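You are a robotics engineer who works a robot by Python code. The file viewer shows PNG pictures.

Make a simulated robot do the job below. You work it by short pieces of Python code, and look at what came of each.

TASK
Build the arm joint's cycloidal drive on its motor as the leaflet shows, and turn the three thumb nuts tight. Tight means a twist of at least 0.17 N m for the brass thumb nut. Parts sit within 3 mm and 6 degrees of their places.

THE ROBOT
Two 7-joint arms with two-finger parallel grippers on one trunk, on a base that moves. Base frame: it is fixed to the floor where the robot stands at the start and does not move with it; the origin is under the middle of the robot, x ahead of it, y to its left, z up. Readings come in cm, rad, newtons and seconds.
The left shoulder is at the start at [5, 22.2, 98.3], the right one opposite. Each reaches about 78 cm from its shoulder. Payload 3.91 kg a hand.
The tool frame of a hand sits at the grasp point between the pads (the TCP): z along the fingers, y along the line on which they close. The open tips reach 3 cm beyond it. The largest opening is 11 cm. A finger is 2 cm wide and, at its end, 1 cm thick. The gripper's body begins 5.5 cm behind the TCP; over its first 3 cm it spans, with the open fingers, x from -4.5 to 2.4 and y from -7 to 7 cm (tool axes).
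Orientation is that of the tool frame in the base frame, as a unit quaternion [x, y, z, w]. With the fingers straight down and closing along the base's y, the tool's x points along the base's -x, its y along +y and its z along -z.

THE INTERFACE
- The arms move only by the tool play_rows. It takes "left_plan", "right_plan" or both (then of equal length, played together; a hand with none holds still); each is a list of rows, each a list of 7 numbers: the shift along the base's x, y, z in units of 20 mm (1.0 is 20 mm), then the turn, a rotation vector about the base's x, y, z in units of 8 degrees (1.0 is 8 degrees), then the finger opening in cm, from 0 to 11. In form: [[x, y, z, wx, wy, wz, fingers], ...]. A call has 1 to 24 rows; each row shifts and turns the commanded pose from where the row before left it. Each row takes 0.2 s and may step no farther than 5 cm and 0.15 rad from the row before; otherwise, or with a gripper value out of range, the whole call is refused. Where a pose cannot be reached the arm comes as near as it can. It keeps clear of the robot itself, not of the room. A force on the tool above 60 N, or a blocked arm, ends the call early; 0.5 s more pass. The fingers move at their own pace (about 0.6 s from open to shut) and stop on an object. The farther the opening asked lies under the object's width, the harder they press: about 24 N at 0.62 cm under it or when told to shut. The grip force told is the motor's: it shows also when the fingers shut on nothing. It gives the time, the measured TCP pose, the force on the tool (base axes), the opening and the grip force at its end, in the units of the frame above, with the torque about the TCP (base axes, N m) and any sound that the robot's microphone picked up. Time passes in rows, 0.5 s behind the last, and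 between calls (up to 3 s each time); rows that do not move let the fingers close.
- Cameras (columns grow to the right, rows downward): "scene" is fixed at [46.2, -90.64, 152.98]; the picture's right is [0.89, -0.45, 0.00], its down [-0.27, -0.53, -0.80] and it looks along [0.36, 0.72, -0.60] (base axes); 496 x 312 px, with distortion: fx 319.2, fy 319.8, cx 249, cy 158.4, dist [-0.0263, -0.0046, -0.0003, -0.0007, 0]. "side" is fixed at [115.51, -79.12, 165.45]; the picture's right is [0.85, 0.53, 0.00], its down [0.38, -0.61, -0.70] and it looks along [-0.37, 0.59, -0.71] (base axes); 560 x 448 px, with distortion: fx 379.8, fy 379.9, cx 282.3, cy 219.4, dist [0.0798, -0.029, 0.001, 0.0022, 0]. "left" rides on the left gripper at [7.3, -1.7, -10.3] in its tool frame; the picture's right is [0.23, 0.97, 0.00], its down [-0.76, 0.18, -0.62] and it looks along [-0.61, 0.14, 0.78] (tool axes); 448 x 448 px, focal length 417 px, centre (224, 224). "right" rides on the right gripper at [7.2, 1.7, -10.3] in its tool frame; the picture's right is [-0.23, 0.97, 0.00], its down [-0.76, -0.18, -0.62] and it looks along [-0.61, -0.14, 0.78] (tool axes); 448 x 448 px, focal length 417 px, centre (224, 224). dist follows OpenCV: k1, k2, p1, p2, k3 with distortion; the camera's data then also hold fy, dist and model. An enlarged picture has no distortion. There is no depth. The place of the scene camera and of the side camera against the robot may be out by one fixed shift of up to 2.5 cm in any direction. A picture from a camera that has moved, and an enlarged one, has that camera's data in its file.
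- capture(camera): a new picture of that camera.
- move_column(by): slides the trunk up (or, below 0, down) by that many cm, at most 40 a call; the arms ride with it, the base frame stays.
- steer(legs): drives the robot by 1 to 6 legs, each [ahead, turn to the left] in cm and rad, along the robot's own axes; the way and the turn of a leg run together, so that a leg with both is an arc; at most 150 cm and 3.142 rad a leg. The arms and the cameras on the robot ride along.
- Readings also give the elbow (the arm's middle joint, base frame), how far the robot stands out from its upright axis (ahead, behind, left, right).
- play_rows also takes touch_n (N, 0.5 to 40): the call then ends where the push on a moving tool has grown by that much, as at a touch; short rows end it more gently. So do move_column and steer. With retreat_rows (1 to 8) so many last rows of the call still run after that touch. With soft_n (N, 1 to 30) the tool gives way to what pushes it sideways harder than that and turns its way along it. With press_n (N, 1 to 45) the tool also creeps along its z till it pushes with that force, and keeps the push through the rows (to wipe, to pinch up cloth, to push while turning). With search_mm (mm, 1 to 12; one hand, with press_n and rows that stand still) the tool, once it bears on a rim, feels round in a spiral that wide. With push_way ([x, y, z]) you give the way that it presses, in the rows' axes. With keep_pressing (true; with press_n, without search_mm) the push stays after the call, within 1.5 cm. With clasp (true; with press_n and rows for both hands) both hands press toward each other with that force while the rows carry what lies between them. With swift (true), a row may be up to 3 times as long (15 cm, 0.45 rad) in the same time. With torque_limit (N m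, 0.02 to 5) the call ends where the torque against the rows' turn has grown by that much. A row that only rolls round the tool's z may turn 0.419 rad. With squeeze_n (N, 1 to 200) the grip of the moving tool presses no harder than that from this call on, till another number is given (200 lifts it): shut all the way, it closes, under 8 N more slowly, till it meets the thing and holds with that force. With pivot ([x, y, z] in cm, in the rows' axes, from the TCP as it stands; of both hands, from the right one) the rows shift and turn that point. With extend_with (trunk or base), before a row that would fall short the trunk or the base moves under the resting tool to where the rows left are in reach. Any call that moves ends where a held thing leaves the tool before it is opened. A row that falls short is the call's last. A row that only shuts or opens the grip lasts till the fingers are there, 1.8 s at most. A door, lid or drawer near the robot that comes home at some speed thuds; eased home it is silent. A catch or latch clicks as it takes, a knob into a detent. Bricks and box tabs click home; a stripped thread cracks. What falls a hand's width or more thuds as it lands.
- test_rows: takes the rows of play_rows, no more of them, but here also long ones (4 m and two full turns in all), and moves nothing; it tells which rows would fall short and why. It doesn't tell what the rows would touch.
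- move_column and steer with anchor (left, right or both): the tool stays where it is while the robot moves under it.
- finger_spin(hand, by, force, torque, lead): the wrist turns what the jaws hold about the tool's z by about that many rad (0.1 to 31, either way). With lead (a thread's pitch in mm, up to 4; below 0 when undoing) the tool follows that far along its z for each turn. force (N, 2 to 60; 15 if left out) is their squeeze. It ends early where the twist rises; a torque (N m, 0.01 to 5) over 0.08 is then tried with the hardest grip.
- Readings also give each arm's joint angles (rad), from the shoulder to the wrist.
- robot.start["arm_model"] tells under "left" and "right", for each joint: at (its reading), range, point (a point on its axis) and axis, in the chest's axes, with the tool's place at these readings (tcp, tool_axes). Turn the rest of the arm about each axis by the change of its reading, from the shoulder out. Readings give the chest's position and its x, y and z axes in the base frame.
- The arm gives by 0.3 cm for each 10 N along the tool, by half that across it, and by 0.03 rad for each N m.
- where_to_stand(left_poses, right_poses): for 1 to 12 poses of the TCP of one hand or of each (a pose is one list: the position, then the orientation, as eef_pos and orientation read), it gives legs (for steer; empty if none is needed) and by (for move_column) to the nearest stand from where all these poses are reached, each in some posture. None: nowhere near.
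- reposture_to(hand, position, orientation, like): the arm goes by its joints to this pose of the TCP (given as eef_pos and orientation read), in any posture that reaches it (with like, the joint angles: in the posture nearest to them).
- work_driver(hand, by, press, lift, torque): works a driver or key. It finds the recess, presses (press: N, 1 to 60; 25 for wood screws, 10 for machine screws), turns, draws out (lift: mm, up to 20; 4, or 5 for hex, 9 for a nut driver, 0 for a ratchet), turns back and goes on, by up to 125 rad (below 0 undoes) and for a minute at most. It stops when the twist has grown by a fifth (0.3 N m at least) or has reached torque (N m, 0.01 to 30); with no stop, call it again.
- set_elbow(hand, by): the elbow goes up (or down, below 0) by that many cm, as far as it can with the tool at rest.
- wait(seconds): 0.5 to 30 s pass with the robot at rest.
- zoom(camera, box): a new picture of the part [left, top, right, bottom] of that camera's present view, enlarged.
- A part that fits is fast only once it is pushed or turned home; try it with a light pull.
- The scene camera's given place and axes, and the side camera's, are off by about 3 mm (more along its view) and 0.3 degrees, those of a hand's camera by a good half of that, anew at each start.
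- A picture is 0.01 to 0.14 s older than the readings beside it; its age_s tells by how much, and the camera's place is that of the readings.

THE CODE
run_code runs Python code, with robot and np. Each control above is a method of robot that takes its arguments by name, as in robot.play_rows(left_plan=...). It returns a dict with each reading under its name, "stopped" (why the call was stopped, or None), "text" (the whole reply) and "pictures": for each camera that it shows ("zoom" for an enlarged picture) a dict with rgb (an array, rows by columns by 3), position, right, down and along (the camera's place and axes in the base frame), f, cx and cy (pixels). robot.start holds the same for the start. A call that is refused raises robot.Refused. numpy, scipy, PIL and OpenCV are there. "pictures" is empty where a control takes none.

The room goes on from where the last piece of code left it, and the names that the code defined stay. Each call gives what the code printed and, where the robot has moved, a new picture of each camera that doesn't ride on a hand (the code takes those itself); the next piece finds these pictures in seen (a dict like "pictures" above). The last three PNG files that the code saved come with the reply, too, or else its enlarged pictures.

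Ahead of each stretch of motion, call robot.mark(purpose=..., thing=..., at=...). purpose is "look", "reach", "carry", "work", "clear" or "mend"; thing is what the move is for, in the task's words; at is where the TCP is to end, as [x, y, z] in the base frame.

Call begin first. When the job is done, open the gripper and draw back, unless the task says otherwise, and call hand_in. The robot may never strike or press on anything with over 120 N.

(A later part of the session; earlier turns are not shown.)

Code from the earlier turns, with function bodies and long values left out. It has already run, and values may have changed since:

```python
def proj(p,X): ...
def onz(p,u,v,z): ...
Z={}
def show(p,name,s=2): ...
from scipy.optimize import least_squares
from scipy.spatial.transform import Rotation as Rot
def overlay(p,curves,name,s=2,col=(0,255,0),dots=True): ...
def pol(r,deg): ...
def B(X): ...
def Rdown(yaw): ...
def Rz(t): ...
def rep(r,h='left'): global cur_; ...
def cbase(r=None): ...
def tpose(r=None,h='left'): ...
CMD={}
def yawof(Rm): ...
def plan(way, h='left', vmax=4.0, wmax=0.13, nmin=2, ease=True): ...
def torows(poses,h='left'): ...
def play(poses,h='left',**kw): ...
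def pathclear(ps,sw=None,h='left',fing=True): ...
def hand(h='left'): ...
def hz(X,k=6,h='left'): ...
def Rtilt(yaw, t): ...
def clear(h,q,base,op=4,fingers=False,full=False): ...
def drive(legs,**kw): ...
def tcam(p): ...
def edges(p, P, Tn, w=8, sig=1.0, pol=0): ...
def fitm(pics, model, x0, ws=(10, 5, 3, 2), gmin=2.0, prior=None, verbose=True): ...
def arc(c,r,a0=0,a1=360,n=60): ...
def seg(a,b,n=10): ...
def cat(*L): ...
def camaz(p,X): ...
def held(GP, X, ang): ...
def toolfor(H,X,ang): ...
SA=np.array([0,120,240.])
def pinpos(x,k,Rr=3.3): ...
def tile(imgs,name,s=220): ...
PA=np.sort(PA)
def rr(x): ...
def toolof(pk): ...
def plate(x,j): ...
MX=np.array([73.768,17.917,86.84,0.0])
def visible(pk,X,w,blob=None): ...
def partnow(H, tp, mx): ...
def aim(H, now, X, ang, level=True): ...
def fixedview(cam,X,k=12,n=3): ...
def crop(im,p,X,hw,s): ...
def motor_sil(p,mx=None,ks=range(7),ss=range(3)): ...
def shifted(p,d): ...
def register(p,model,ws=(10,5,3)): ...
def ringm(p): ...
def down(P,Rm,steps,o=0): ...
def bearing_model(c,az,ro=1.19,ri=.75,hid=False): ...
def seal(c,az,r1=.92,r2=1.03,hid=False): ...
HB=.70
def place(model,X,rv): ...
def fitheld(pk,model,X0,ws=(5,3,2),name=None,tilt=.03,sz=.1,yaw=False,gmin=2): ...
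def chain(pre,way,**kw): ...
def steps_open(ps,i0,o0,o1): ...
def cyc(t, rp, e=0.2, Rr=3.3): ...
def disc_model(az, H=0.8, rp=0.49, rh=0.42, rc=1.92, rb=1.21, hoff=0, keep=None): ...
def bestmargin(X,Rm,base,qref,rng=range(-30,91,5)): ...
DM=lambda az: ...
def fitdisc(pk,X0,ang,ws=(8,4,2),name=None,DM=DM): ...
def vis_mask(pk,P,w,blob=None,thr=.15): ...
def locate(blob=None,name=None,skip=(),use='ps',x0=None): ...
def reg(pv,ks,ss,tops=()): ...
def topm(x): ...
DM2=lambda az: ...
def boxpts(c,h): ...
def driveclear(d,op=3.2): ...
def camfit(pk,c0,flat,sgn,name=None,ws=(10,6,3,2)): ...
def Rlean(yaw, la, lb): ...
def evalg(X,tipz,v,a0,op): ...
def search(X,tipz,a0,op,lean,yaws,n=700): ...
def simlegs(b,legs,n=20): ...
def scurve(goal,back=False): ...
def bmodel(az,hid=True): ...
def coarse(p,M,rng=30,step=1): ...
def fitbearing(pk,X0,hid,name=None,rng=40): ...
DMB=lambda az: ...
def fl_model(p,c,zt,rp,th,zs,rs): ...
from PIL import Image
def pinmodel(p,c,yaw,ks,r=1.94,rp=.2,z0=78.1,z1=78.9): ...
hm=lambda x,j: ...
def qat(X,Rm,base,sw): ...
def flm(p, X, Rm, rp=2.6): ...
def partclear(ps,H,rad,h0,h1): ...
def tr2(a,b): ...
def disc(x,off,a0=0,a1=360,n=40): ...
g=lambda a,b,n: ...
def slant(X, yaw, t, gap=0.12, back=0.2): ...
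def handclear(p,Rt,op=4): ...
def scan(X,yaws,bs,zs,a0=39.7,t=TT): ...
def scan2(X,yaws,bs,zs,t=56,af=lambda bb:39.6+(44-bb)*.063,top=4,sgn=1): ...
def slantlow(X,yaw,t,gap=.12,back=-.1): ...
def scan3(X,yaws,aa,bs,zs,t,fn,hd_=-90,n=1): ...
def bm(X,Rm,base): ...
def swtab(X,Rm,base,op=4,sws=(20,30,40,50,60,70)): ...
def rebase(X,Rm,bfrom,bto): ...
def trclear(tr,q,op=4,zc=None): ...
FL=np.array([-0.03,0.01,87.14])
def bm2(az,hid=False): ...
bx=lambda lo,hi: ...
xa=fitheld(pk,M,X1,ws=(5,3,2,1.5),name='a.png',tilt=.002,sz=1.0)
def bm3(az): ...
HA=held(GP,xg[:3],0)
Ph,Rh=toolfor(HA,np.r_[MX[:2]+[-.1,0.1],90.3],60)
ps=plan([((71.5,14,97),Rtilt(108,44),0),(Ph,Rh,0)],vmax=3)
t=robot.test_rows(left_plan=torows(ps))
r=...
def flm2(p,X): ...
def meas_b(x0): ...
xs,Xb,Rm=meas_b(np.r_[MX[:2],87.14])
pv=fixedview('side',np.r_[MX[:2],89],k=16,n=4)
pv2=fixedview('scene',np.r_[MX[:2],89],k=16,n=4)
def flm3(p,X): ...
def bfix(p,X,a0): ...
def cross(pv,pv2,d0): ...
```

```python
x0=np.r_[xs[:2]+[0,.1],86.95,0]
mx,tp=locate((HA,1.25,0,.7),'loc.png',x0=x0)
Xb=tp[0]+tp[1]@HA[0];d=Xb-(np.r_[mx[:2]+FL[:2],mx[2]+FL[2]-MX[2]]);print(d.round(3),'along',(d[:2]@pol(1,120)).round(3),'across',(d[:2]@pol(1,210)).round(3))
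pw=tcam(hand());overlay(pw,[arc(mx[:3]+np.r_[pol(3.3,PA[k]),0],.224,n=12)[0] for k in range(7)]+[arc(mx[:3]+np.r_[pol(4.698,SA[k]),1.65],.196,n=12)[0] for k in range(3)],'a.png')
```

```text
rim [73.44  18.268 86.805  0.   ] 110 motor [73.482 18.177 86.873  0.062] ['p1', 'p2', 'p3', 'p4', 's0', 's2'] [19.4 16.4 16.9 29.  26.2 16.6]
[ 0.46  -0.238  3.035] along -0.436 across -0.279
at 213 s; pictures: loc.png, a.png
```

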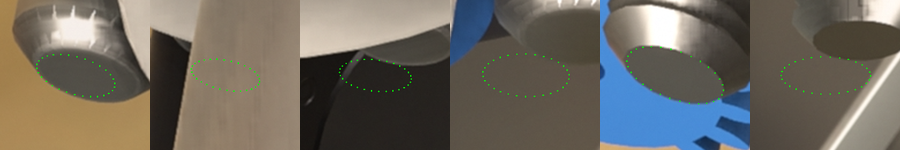

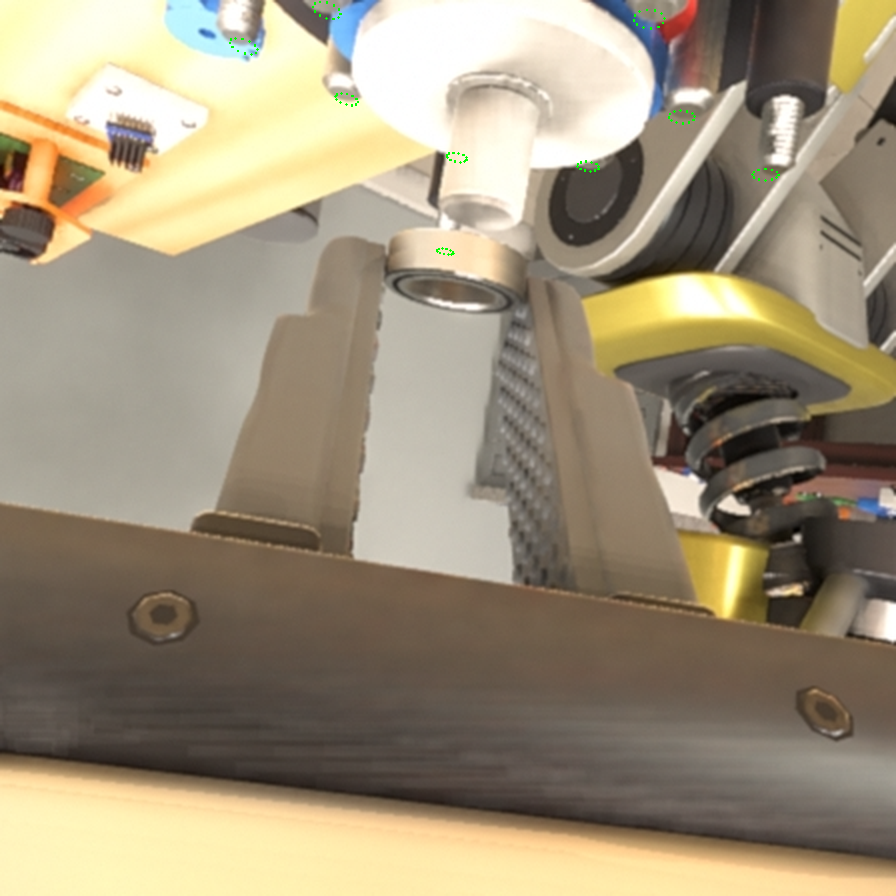

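```python
def locate2(x0,names,name='loc.png',rng=30):
    F={'p%d'%k:np.r_[pol(3.3,PA[k]),0] for k in range(7)};F.update({'s%d'%k:np.r_[pol(4.698,SA[k]),1.65] for k in range(3)});obs={};out=[]
    for n in names:
        d=F[n];X=x0[:3]+d;r0=.224 if n[0]=='p' else .196;pk=tcam(hz(B(X),6));M=arc(X,r0,n=48)
        X1=onz(pk,*(proj(pk,X)+coarse(pk,M,rng)),X[2])
        f=fitm([pk],lambda x,j:arc((x[0],x[1],X[2]),r0,n=40),X1[:2],ws=(2,1.5),verbose=False,gmin=.5);obs[n]=(pk,proj(pk,np.r_[f,X[2]]),d)
        q=(obs[n][1]*2).astype(int);out.append(overlay(pk,[arc(np.r_[f,X[2]],r0,n=30)[0]],None).crop((q[0]-130,q[1]-130,q[0]+130,q[1]+130)))
    s=least_squares(lambda y:np.concatenate([proj(pk,y[:3]+Rz(np.radians(y[3]))@d)-uv for pk,uv,d in obs.values()]+[[y[3]/.3]]),x0,loss='cauchy')
    print('motor',s.x.round(3),s.fun.round(1));tile(out,name,200);return s.x,toolof(pk)
mx,tp=locate2(np.r_[xs[:2]-FL[:2],xs[2]-.3,0],['p1','p4','s0','s2'])
Xb=tp[0]+tp[1]@HA[0];d=Xb-(np.r_[mx[:2]+FL[:2],mx[2]+FL[2]-MX[2]]);print(d.round(3),'along',(d[:2]@pol(1,120)).round(3),'across',(d[:2]@pol(1,210)).round(3))
```

```text
motor [73.71  17.866 86.966  0.14 ] [-15.9   0.6  -8.1  12.3   0.1  -0.4   0.1  -0.    0.5]
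[0.232 0.074 2.941] along -0.052 across -0.237
at 213 s; pictures: loc.png
```

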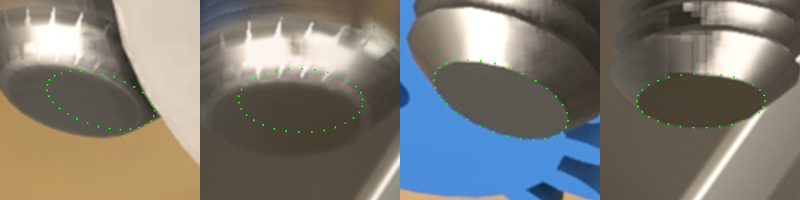

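```python
p3=Z['bA3'];az=camaz(p3,xa[:3])
Ms=cat(*[seg(np.r_[pol(1.2,az+sg*85.3),.12],np.r_[pol(1.2,az+sg*85.3),.6],12) for sg in(-1,1)],arc((0,0,HB-.04),1.2,az+100,az+260,30))
xo=fitm([p3],lambda x,j:place(Ms,x,[0,0,0]),xa[:3],ws=(3,2,1.5),gmin=1);print('outline vs rings',((xo-xa[:3])[:2]@pol(1,60)).round(3))
dnow=np.r_[-.09*pol(1,120)-.235*pol(1,210),2.87]
p,Rc,o=CMD['left'];P=p-dnow+[0,0,2.124+.2]
r=play(plan([(P,Rc,0)],vmax=.5))
xs,Xb,Rm=meas_b(xs)
pv=fixedview('side',np.r_[MX[:2],89],k=16,n=4);pv2=fixedview('scene',np.r_[MX[:2],89],k=16,n=4);dfx=cross(pv,pv2,Xb-xs)
```

```text
fit [ 69.153 -30.342  77.964] n 53 med 0.22
outline vs rings -0.021
t 213.5 stop None | tcp [74.38 16.56 92.67] yaw 119.8 z [-0.366  0.635 -0.68 ] F [0.2, 0.8, 0.0] M [0.0, 0.0, 0.02] w 2.31 19.4
   q [-0.017  2.133 -0.59   1.733 -0.756  1.761  0.272] sw 44 base [26.83 34.53] -89.3 chest [ 26.79  34.81 105.93] [44.5, 29.3, 59.0, 33.9]
    ["left joints allow a turn about the tool's z of: [3.491, -3.142]"]
fit [73.666 17.895 87.373] n 76 med 0.25
fit [73.605 17.921 89.743  0.004 -0.002 -0.   ] n 169 med 0.21
slip [ 0.005 -0.006  0.003] tilt nominal [ 0.001 -0.002]
bearing - flange [-0.066  0.031  2.367] along 0.06 across 0.042
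fit [ 0.026 -0.018  2.419] n 65 med 0.2
fixed: along -0.029 across -0.014
at 213 s; pictures: scene, side, a.png, b.png, c.png
```

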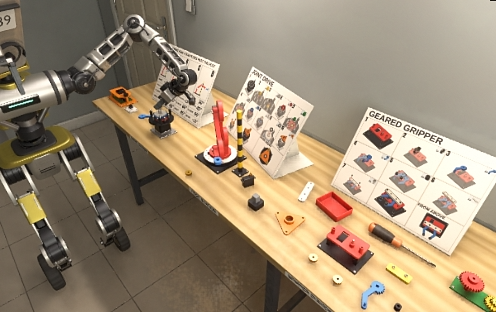

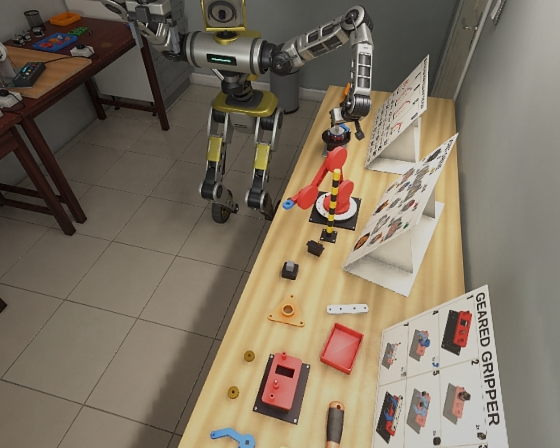

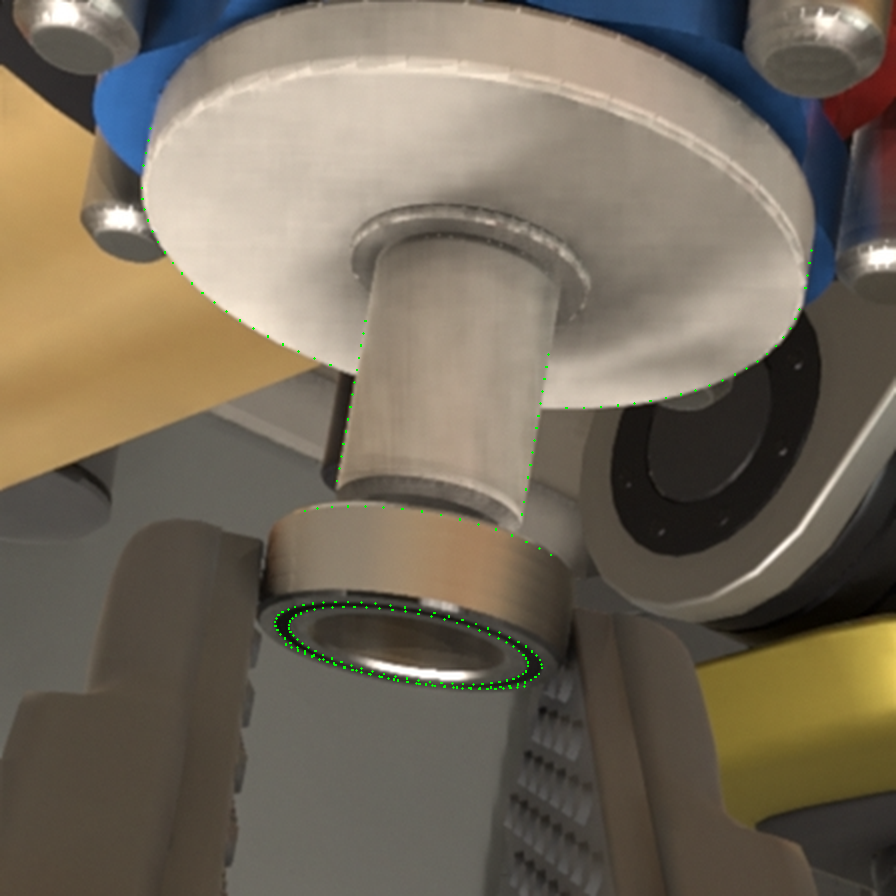

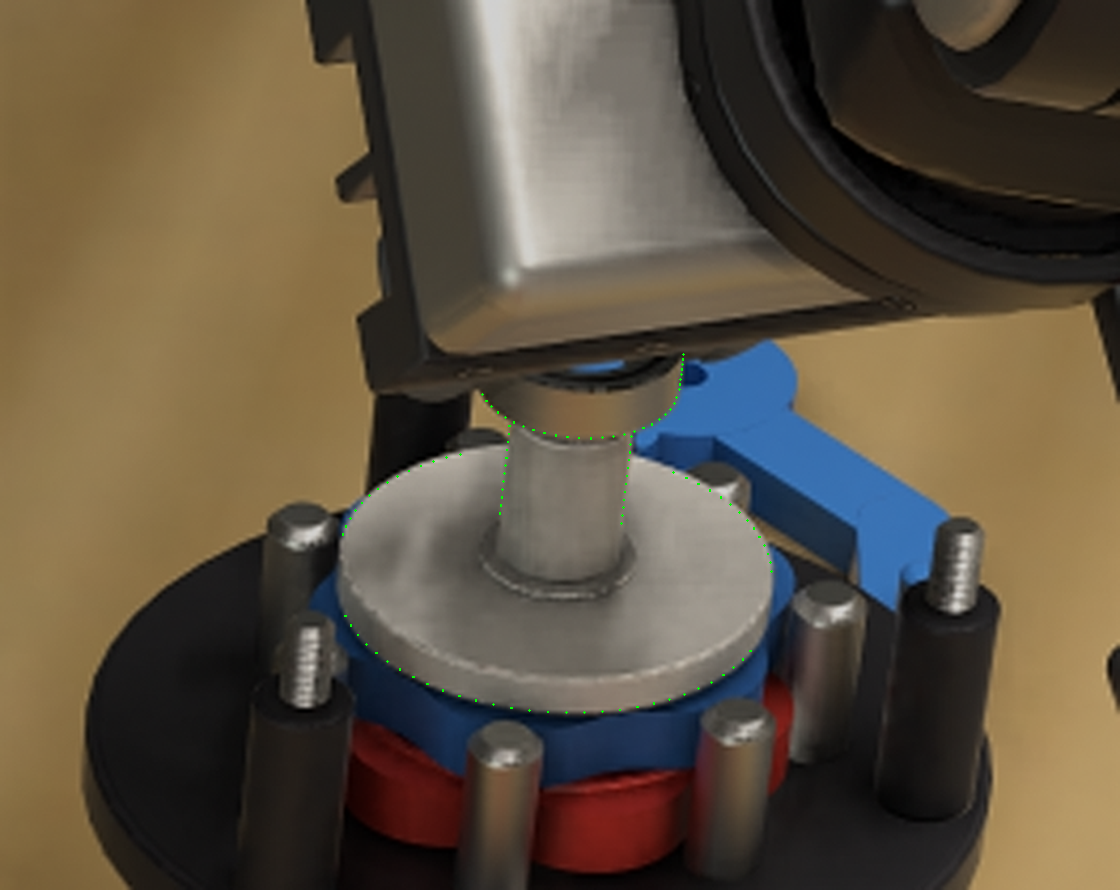

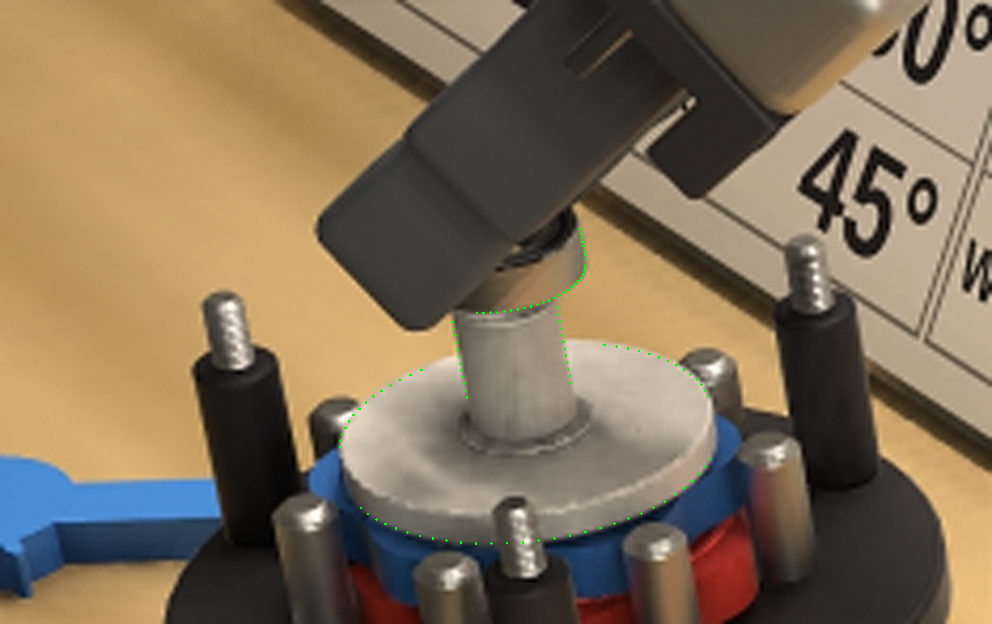

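```python
p,Rc,o=CMD['left'];P=p-np.r_[.025*pol(1,210)+.01*pol(1,120),0.1]
r=play(down(P,Rc,[.12,.12,.15,.2,.3,.3,.3,.3,.2,.12,.1,.1,.1]),touch_n=3.5)
xs,Xb,Rm=meas_b(xs)
pv2=fixedview('scene',np.r_[MX[:2],88],k=16,n=3);show(pv2,'c.png',2)
```

```text
t 217.0 stop stopped in row 14 (left hand): the force on the tool changed by as much as was asked; the commanded pose now lies on the row's line, as far along as the tool got | tcp [74.28 16.62 90.27] yaw 119.9 z [-0.367  0.635 -0.68 ] F [-0.1, 0.2, -0.3] M [-0.03, -0.03, -0.01] w 2.31 18.9
   q [-0.052  2.084 -0.586  1.73  -0.789  1.719  0.284] sw 44 base [26.83 34.53] -89.3 chest [ 26.79  34.81 105.92] [44.5, 29.3, 58.9, 33.9]
    ["left joints allow a turn about the tool's z of: [3.491, -3.142]", "stopped in row 14 (left hand): the force on the tool changed by as much as was asked; the commanded pose now lies on the row's line, as far along as the tool got"]
fit [73.572 17.879 87.332] n 69 med 0.26
fit [73.516 17.958 87.407  0.    -0.004  0.   ] n 121 med 0.25
slip [ 0.013 -0.016  0.006] tilt nominal [ 0.001 -0.003]
bearing - flange [-0.068  0.094  0.069] along 0.116 across 0.012
at 217 s; pictures: scene, side, a.png, c.png
```

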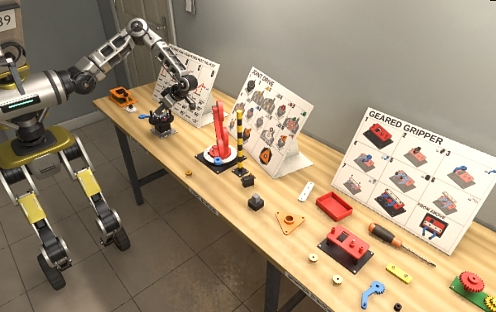

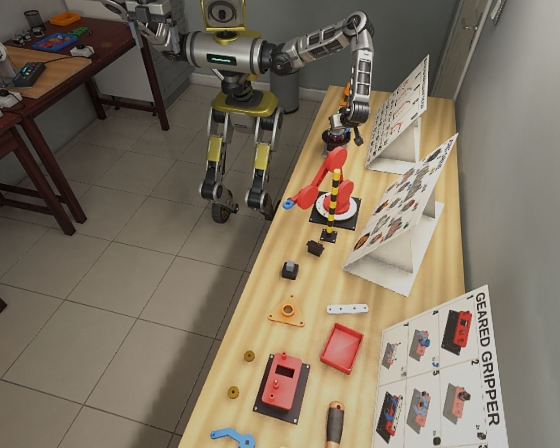

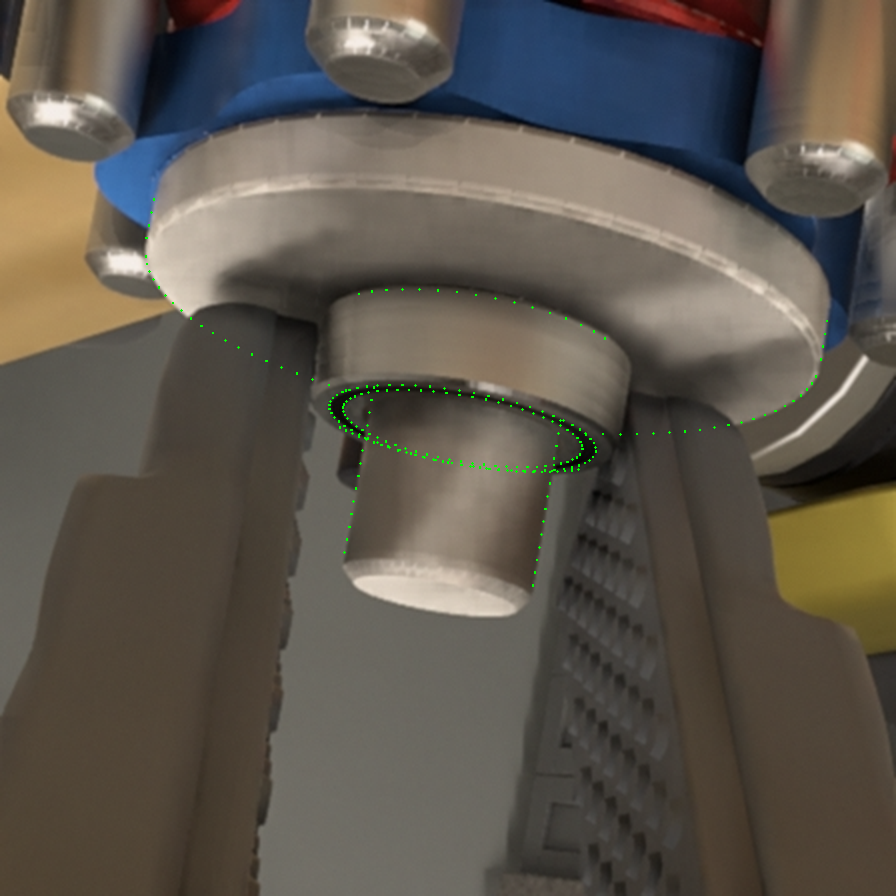

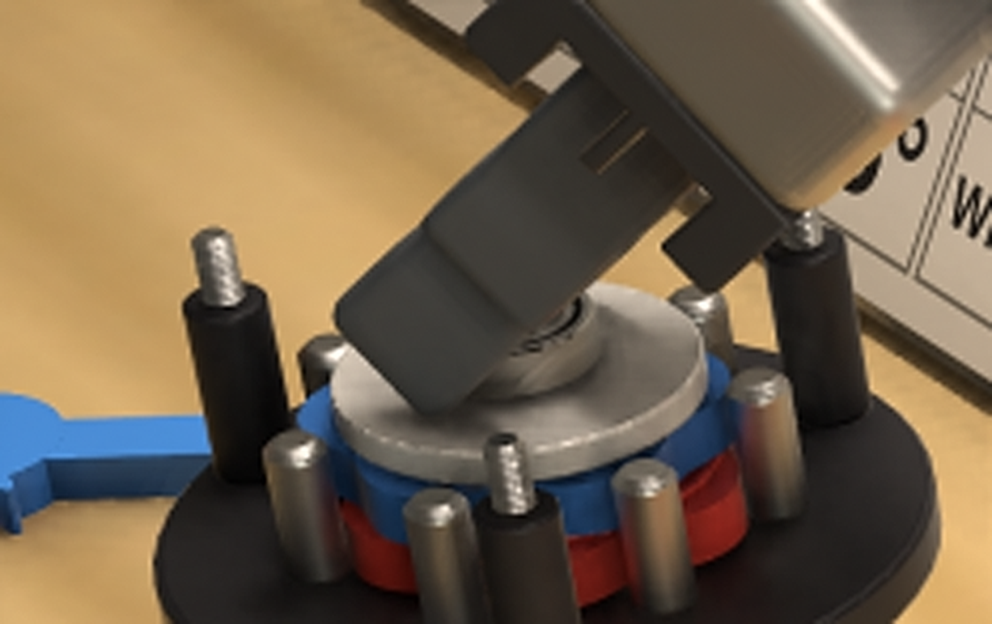

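```python
CC=np.array([75.2,-57.1])
cS=fixedview('side',np.r_[CC,78.6],k=10,n=4);cC=fixedview('scene',np.r_[CC,78.6],k=10,n=4);Z['cS']=cS;Z['cC']=cC
show(cS,'a.png',2);show(cC,'b.png',2)
p=robot.zoom(camera='scene',box=[246,118,306,170])['pictures']['zoom'];show(p,'leaf.png',2)
```

```text
at 217 s; pictures: a.png, b.png, leaf.png
```

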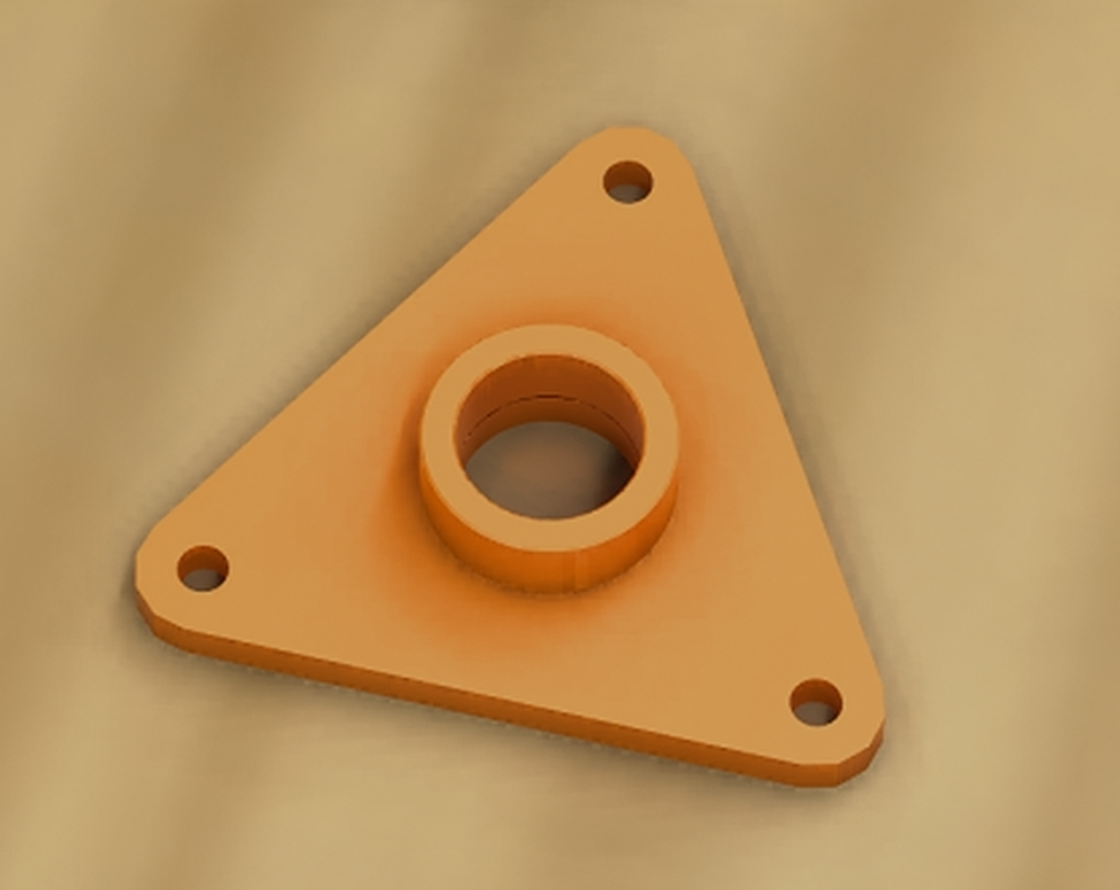

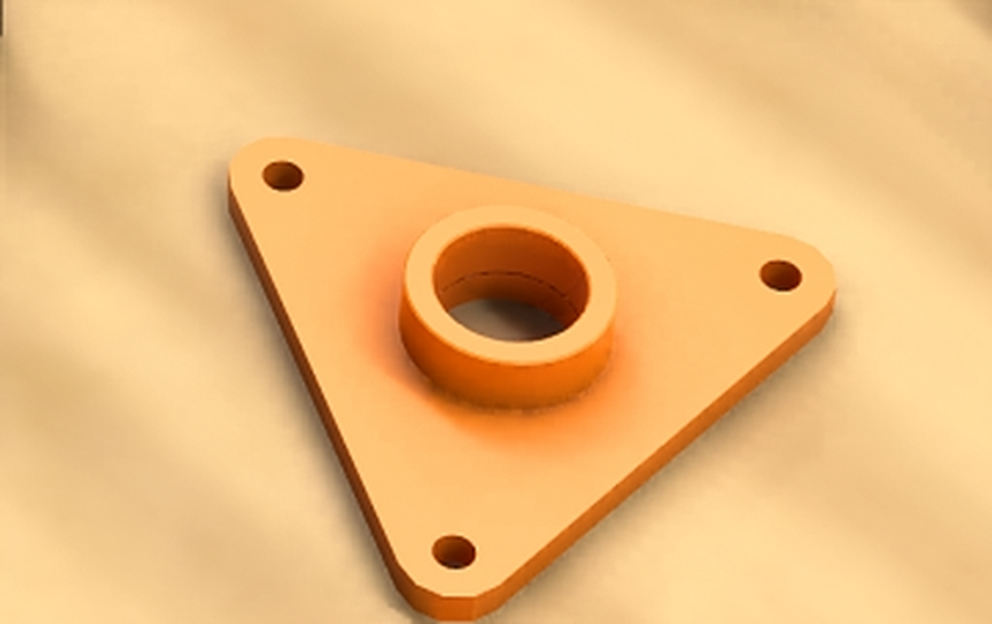

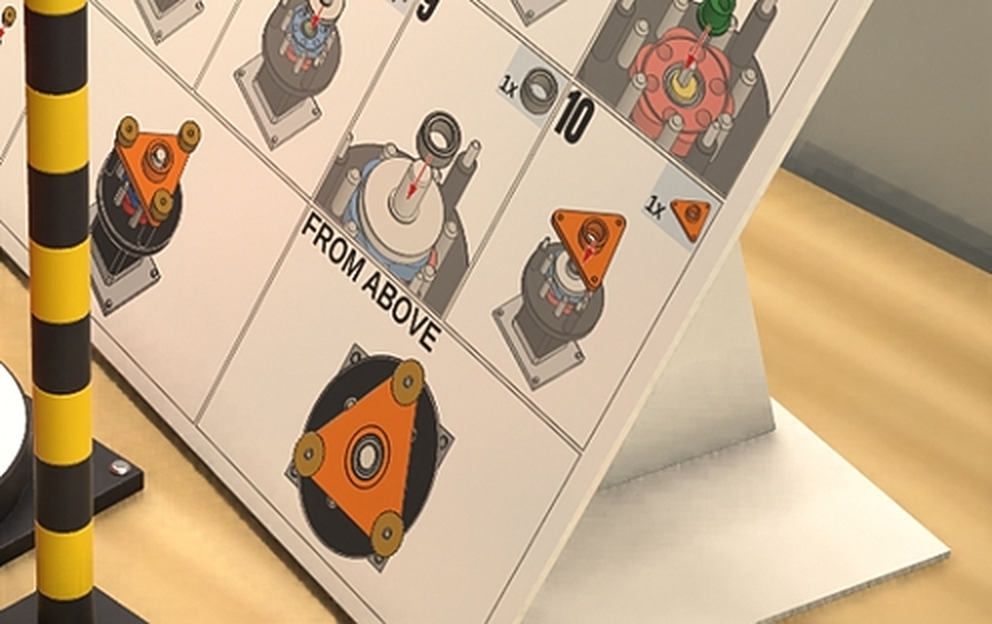

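```python
pS,pC=cS,cC
Hs=[tr2((628,182),(283,176))[0],tr2((203,568),(454,552))[0],tr2((816,702),(781,276))[0]];Bt=tr2((549,437),(511,284))[0];print(Hs,Bt)
c0=np.mean(Hs,0);print(c0,[np.degrees(np.arctan2(*(h-c0)[1::-1])).round(1) for h in Hs])
def cmodel(x,p):
    # x: a,b,ztop,ang,R,rh,zb,ri,ro
    az=camaz(p,x[:2]);L=[arc(np.r_[x[:2]+pol(x[4],x[3]+120*k),x[2]],x[5],n=24) for k in range(3)]+[arc((*x[:2],x[6]),x[7],n=48),arc((*x[:2],x[6]),x[8],az-80,az+80,24),arc((*x[:2],x[6]),x[8],az+110,az+250,12)]
    return cat(*L)
PP=[cS,cC]
xc=fitm(PP,lambda x,j:cmodel(x[:9]+np.r_[x[9:11]*j,np.zeros(7)],PP[j]),[*c0[:2],c0[2],92,4.7,.33,Bt[2],1.25,1.7,0,0],ws=(6,4,2),gmin=1,prior=lambda x:x[9:11]/.01)
overlay(cS,[cmodel(xc,cS)[0],arc((*xc[:2],xc[2]-.6),xc[7],60,150,20)[0]],'a.png')
```

```text
[array([ 74.94, -52.72,  78.5 ]), array([ 71.12, -59.93,  78.52]), array([ 79.27, -59.63,  78.51])] [ 75.11 -57.44  79.58]
[ 75.11  -57.427  78.51 ] [np.float64(92.1), np.float64(-147.9), np.float64(-27.9)]
fit [ 75.11  -57.426  78.517  92.074   4.706   0.333  79.584   1.236   1.683  -0.     -0.005] n 314 med 0.15
at 217 s; pictures: a.png
```

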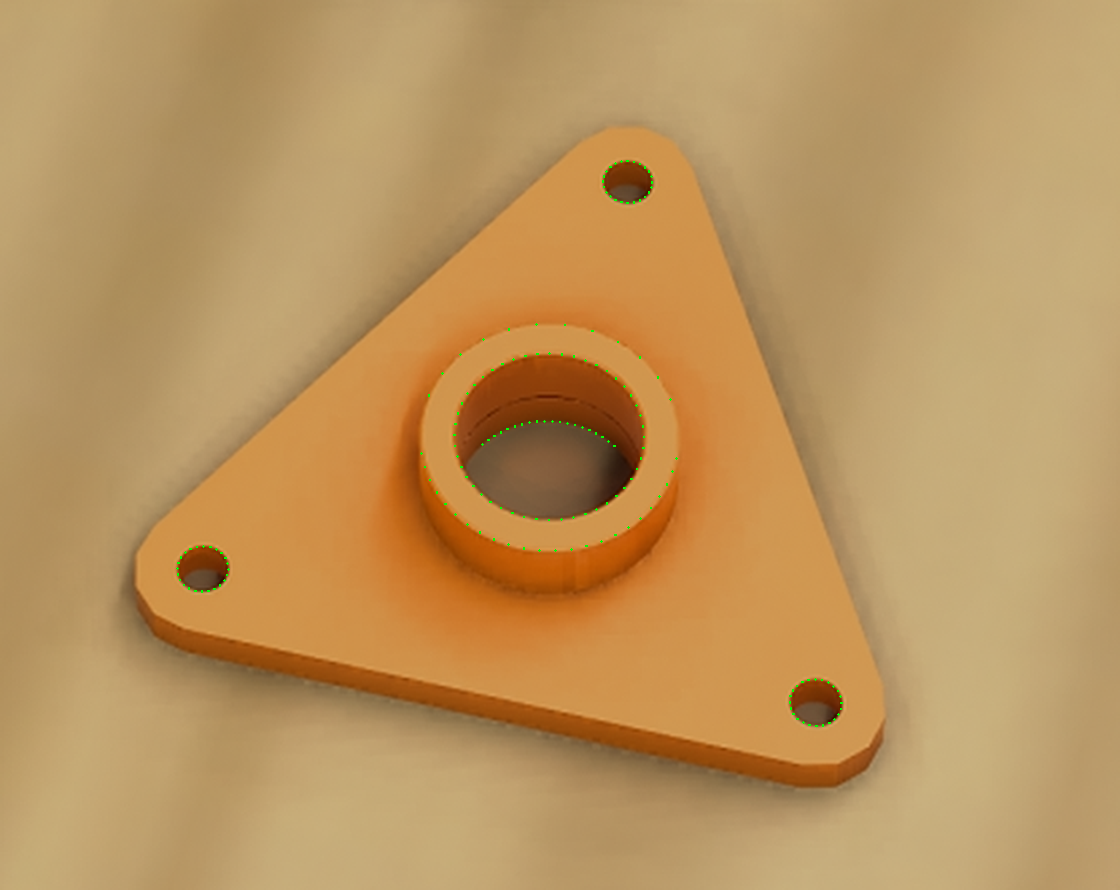

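```python
CC=np.array([75.12,-57.1]);b=cbase()
dC=62.5;SC=(b[0]+dC*np.cos(b[2]),b[1]+dC*np.sin(b[2]),b[2],b[3]);print(SC)
for X in [(*CC,81.7),(*CC,86),(70,-57,94),(66,-57,100.5)]:swtab(np.array(X,float),Rdown(94),SC,5,(30,40,50,60,70,80))
XT,RTv=rebase((66,-57,100.5),Rdown(94),SC,b)
line=lambda b,d:np.array([[b[0]+s*np.cos(b[2]),b[1]+s*np.sin(b[2]),b[2]] for s in np.linspace(0,d,int(abs(d)/1.5)+2)])
for s in (50,60,70):print(s,trclear(line(b,dC),qat(XT,RTv,b,s),5))
p,Rc,o=CMD['left']
ps=chain([(p,Rc,3.4),(p,Rc,3.4)],[(p+[0,0,3.2],Rc,3.4),(p+[-2,-3.5,7.5],Rtilt(112,32),3.4),(XT,RTv,3.4)],vmax=3.2,wmax=.14);ps=steps_open(ps,6,3.4,5.0)
print(len(ps));pathclear(ps,(50,60));print(robot.test_rows(left_plan=torows(ps))['text']);print([np.round(a[0],1).tolist() for a in ps])
Image.fromarray(seen['scene']['rgb']).save('scene.png')
```

```text
(np.float64(27.238058932955525), np.float64(-27.691852799639918), np.float64(-1.563701581653061), np.float64(105.92))
[ 75.1 -57.1  81.7] 30:0.30/8.4hand:block 40:0.42/8.4hand:block 50:0.54/8.4hand:block 60:0.55/5.8upper:post 70:0.55/1.9upper:post 80:0.55/-2.2upper:post
[ 75.1 -57.1  86. ] 30:0.21/9.5fing:block 40:0.33/9.5fing:block 50:0.45/9.5fing:block 60:0.53/7.9upper:post 70:0.53/4.1upper:post 80:0.53/0.0upper:post
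[ 70. -57.  94.] 30:0.01/12.9fing:block 40:0.14/12.9fing:block 50:0.28/12.9fing:block 60:0.41/12.0upper:post 70:0.42/8.3upper:post 80:0.42/4.4upper:post
[ 66.  -57.  100.5] 30:- 40:0.03/16.4upper:tip 50:0.17/16.4upper:tip 60:0.32/14.6upper:post 70:0.41/11.2upper:post 80:0.38/7.6upper:post
50 (2.9026982851508256, 'fing:toy', [27.0, 5.0])
60 (2.9026982851508465, 'fing:toy', [27.0, 5.0])
70 (2.902698285150806, 'fing:toy', [27.0, 5.0])
12
{50: (8.4, 'cam:P', 0.17), 60: (8.4, 'cam:P', 0.07)}
every row is in reach
[[74.3, 16.6, 90.3], [74.3, 16.6, 90.3], [74.3, 16.6, 91.6], [74.3, 16.6, 93.7], [73.6, 15.4, 95.9], [72.5, 13.5, 97.5], [71.4, 11.9, 98.5], [70.3, 10.4, 99.2], [68.9, 8.9, 99.9], [67.5, 7.3, 100.3], [66.2, 6.1, 100.5], [65.6, 5.5, 100.5]]
at 217 s; pictures: scene, side, scene.png
```

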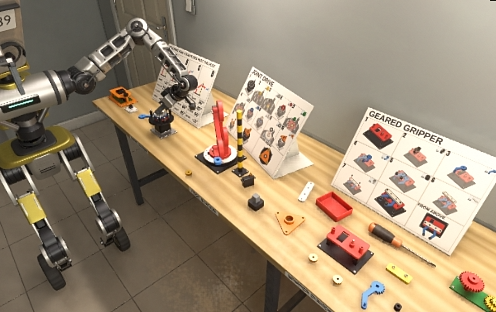

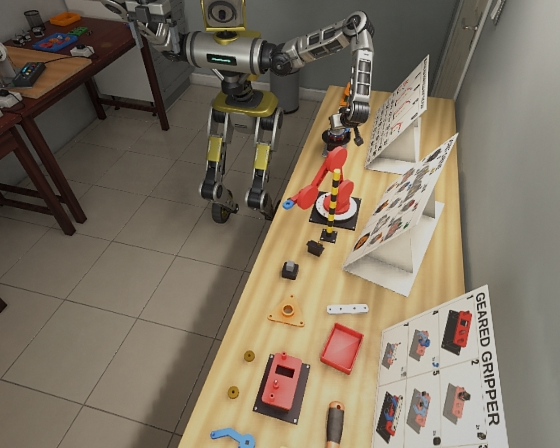

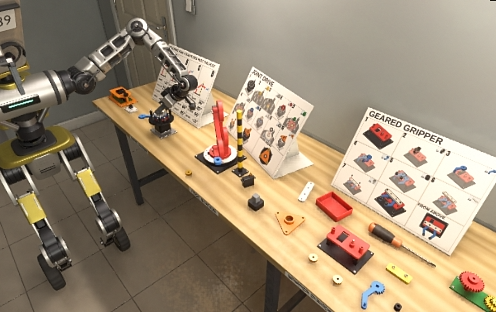

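```python
dC=66.5;SC=(b[0]+dC*np.cos(b[2]),b[1]+dC*np.sin(b[2]),b[2],b[3])
for X in [(*CC,81.7),(*CC,86),(70,-58,94),(65,-59,102)]:swtab(np.array(X,float),Rdown(94),SC,5,(30,40,50,60,70,80))
XT,RTv=rebase((65,-59,102),Rdown(94),SC,b)
p,Rc,o=CMD['left']
ps=chain([(p,Rc,3.4),(p,Rc,3.4)],[(p+[0,0,3.2],Rc,3.4),(p+[-2,-3,7.5],Rtilt(112,32),3.4),(XT,RTv,3.4)],vmax=3.2,wmax=.14);ps=steps_open(ps,6,3.4,5.0)
t=robot.test_rows(left_plan=torows(ps));print(t['text'])
robot.mark(purpose='clear',thing='third bearing',at=[float(v) for v in B(XT)])
if t['text'].startswith('every'):
    r=play(ps)
    print(trclear(line(cbase(),dC),np.array(cur_['left_joint angles']),5))
    pv=fixedview('side',np.r_[MX[:2],87.5],k=16,n=3);show(pv,'b.png',2)
    pk=tcam(hand());show(pk,'a.png',2)
```

```text
[ 75.1 -57.1  81.7] 30:0.29/8.4hand:block 40:0.40/8.4hand:block 50:0.44/8.4hand:block 60:0.44/6.4upper:post 70:0.44/2.2upper:post 80:0.44/-1.9upper:post
[ 75.1 -57.1  86. ] 30:0.19/9.5fing:block 40:0.30/9.5fing:block 50:0.40/9.5fing:block 60:0.42/8.6upper:post 70:0.42/4.5upper:post 80:0.42/0.3upper:post
[ 70. -58.  94.] 30:- 40:0.10/13.7fing:block 50:0.23/13.7fing:block 60:0.33/12.8upper:post 70:0.33/8.9upper:post 80:0.33/4.7upper:post
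[ 65. -59. 102.] 30:- 40:- 50:0.12/16.9upper:tip 60:0.27/15.7upper:post 70:0.35/12.3upper:post 80:0.35/9.0upper:post
every row is in reach
t 220.5 stop None | tcp [ 64.56   7.55 101.92] yaw 94.2 z [-0.    -0.003 -1.   ] F [-0.4, 0.4, 0.7] M [-0.01, -0.04, -0.02] w 4.97 0.0
   q [ 0.382  2.278 -0.213  2.164 -0.89   1.408  0.386] sw 61 base [26.83 34.53] -89.3 chest [ 26.8  34.8 105.9] [44.5, 29.3, 52.2, 33.9]
    ["left joints allow a turn about the tool's z of: [3.665, -2.793]"]
(4.517165027704382, 'fing:toy', [27.0, 4.0])
at 220 s; pictures: scene, side, b.png, a.png
```

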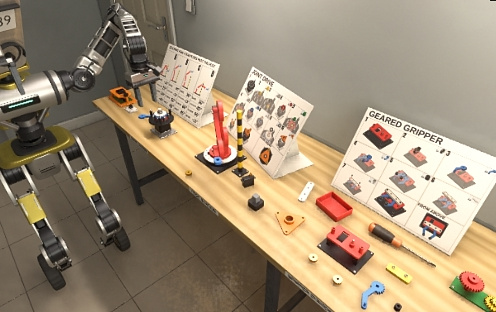

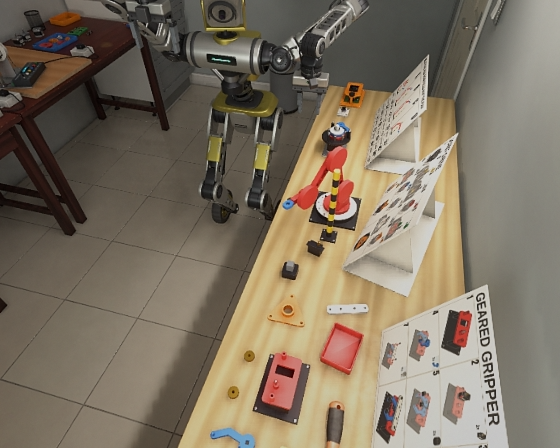

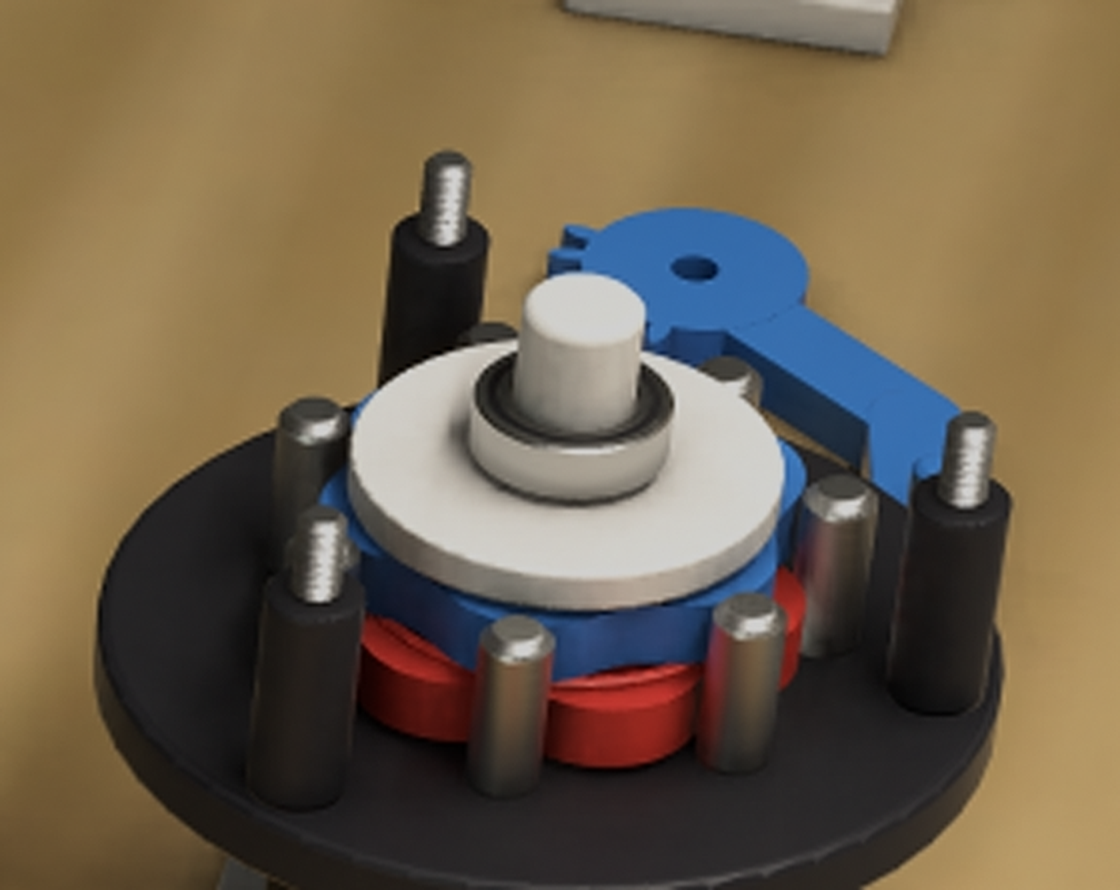

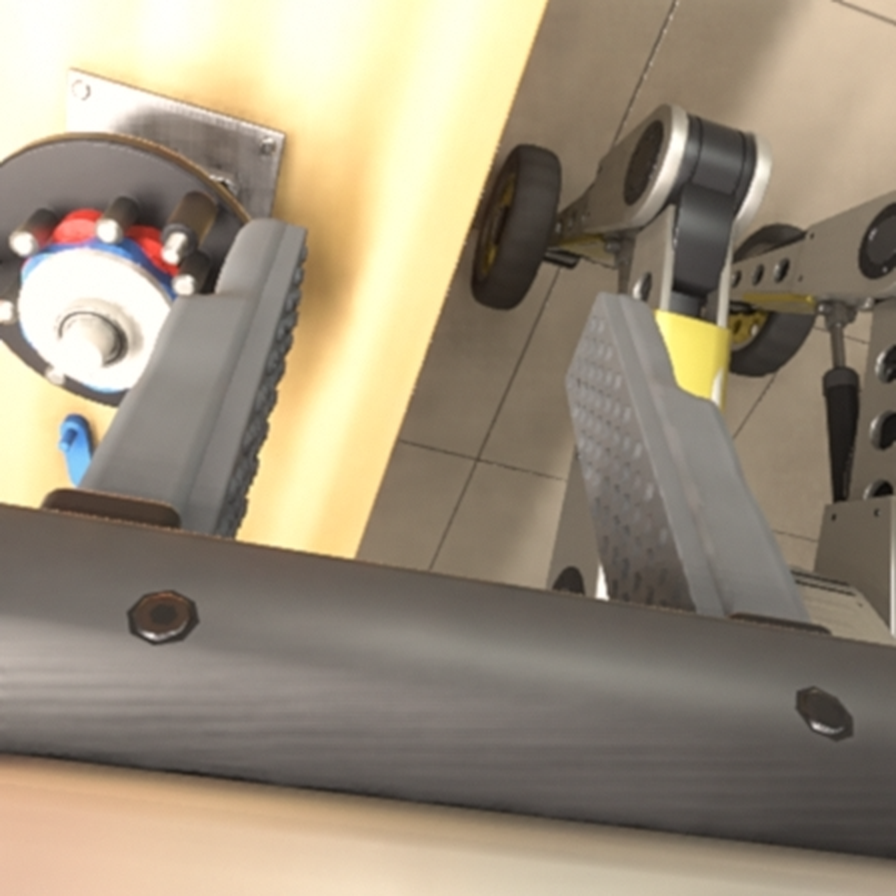

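```python
robot.mark(purpose='reach',thing='orange cover',at=[float(v) for v in B(np.r_[CC,81.73])])
r=drive([(dC,0)])
ps=plan([((72.5,-57.6,94),Rdown(94),5),(np.r_[CC,85.2],Rdown(94),5)],vmax=3.5);pathclear(ps,(50,60,65));t=robot.test_rows(left_plan=torows(ps));print(t['text'])
if t['text'].startswith('every') and not r['stopped']:
    r=play(ps)
    print(clear('left',np.array(cur_['left_joint angles']),cbase(),5,True,True))
    pk=tcam(hz(B(np.r_[CC,78.8]),1.5));Z['cv1']=pk;show(pk,'a.png',2)
```

```text
t 224.0 stop None | tcp [ 65.28 -58.48 101.97] yaw 94.6 z [-0.004 -0.001 -1.   ] F [-0.5, 0.0, -0.3] M [0.0, 0.0, 0.02] w 4.97 0.0
   q [ 0.382  2.278 -0.213  2.162 -0.89   1.408  0.386] sw 61 base [ 27.12 -31.36] -89.4 chest [ 27.36 -31.57 106.  ] [44.6, 29.3, 52.3, 33.9]
{50: (9.3, 'fing:block', 0.13), 60: (8.1, 'upper:post', 0.27), 65: (6.1, 'upper:post', 0.34)}
every row is in reach
t 226.6 stop None | tcp [ 75.07 -57.22  85.32] yaw 94.0 z [ 0.003 -0.    -1.   ] F [-0.5, -0.6, 0.2] M [0.0, -0.01, -0.03] w 4.97 0.1
   q [ 0.4    2.072 -0.829  2.086 -1.316  1.038  0.202] sw 57 base [ 27.11 -31.31] -89.4 chest [ 27.38 -31.33 105.97] [44.5, 29.3, 55.2, 33.9]
    ["left joints allow a turn about the tool's z of: [3.142, -3.316]"]
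{'fing:block': 9.3, 'upper:post': 9.5, 'fore0:post': 9.8, 'hand:block': 10.9}
at 227 s; pictures: scene, side, a.png
```

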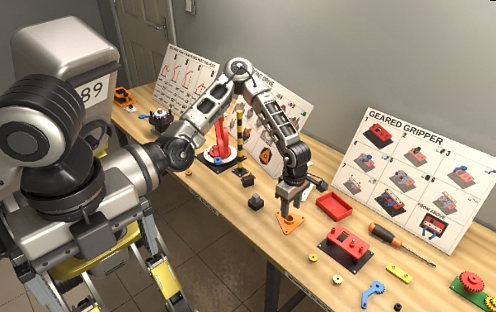

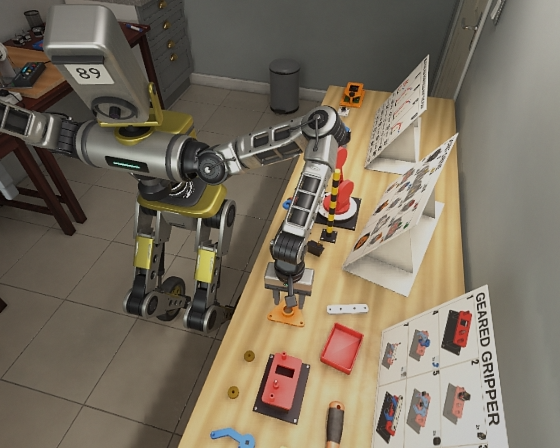

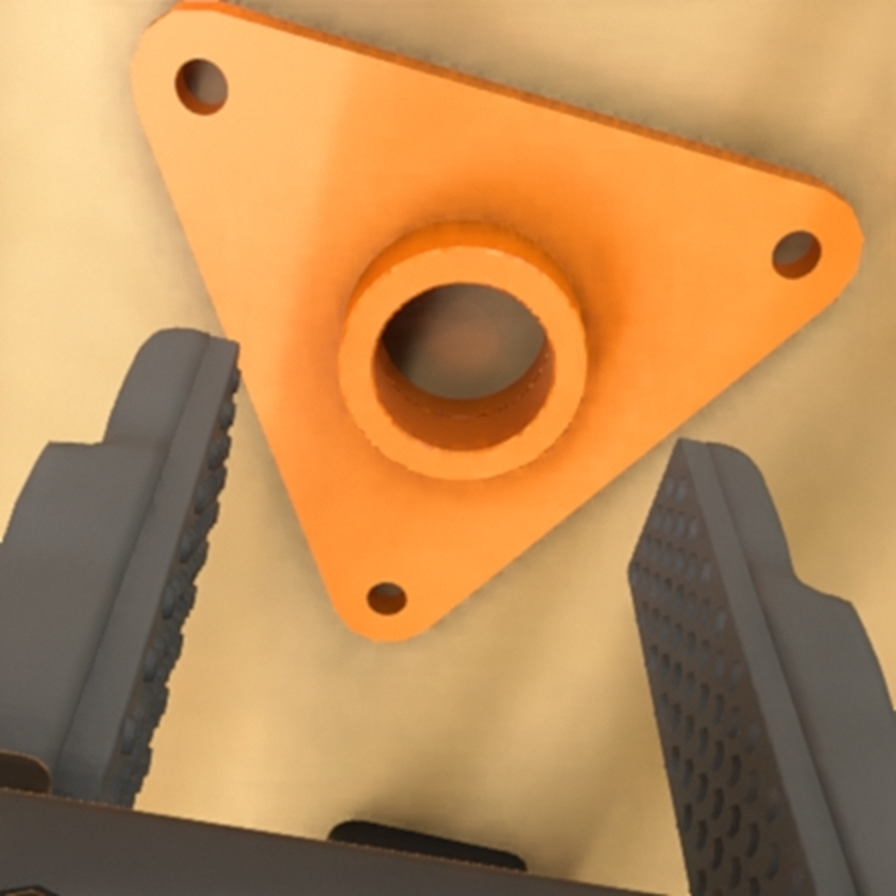

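```python
def covM():
    # origin: centre of the plate's top face; hole 0 on +x
    return cat(*[arc(np.r_[pol(4.7,120*k),0],.333,n=28) for k in range(3)],arc((0,0,1.067),1.236,n=60))
def fitcov(pics,X0,ang,ws=(12,6,3,2),tilt=.003,M=None):
    M=M or covM();m=lambda x,j:(lambda Rm:(M[0]@Rm.T+x[:3],M[1]@Rm.T))(Rot.from_rotvec([x[4],x[5],0]).as_matrix()@Rz(np.radians(x[3])))
    x=fitm(pics,m,[*X0,ang,0,0],ws=ws,prior=lambda x:x[4:6]/tilt);return x,m(x,0)[0]
xv,Pm=fitcov([pk],np.r_[CC,78.46],92.1);overlay(pk,[Pm],'a.png')
tq=toolof(pk);off=CMD['left'][0]-tq[0];print(off)
G=np.r_[xv[:2],xv[2]+3.3]+off*[1,1,.5]
r=play(plan([(G,Rdown(94),5)],vmax=1.6))
print(tpose()[0]-xv[:3])
```

```text
fit [ 74.925 -57.153  78.604  92.154  -0.001  -0.   ] n 146 med 0.25
[-0.013  0.031 -0.209]
t 228.0 stop None | tcp [ 74.9  -57.17  81.82] yaw 94.0 z [ 0.003 -0.    -1.   ] F [0.4, -0.2, -0.5] M [-0.03, -0.01, 0.01] w 4.97 0.1
   q [ 0.346  2.004 -0.862  2.077 -1.408  0.97   0.258] sw 55 base [ 27.11 -31.31] -89.4 chest [ 27.39 -31.33 105.97] [44.5, 29.3, 55.9, 33.9]
    ["left joints allow a turn about the tool's z of: [3.142, -3.491]"]
[-0.021 -0.015  3.216]
at 228 s; pictures: scene, side, a.png
```

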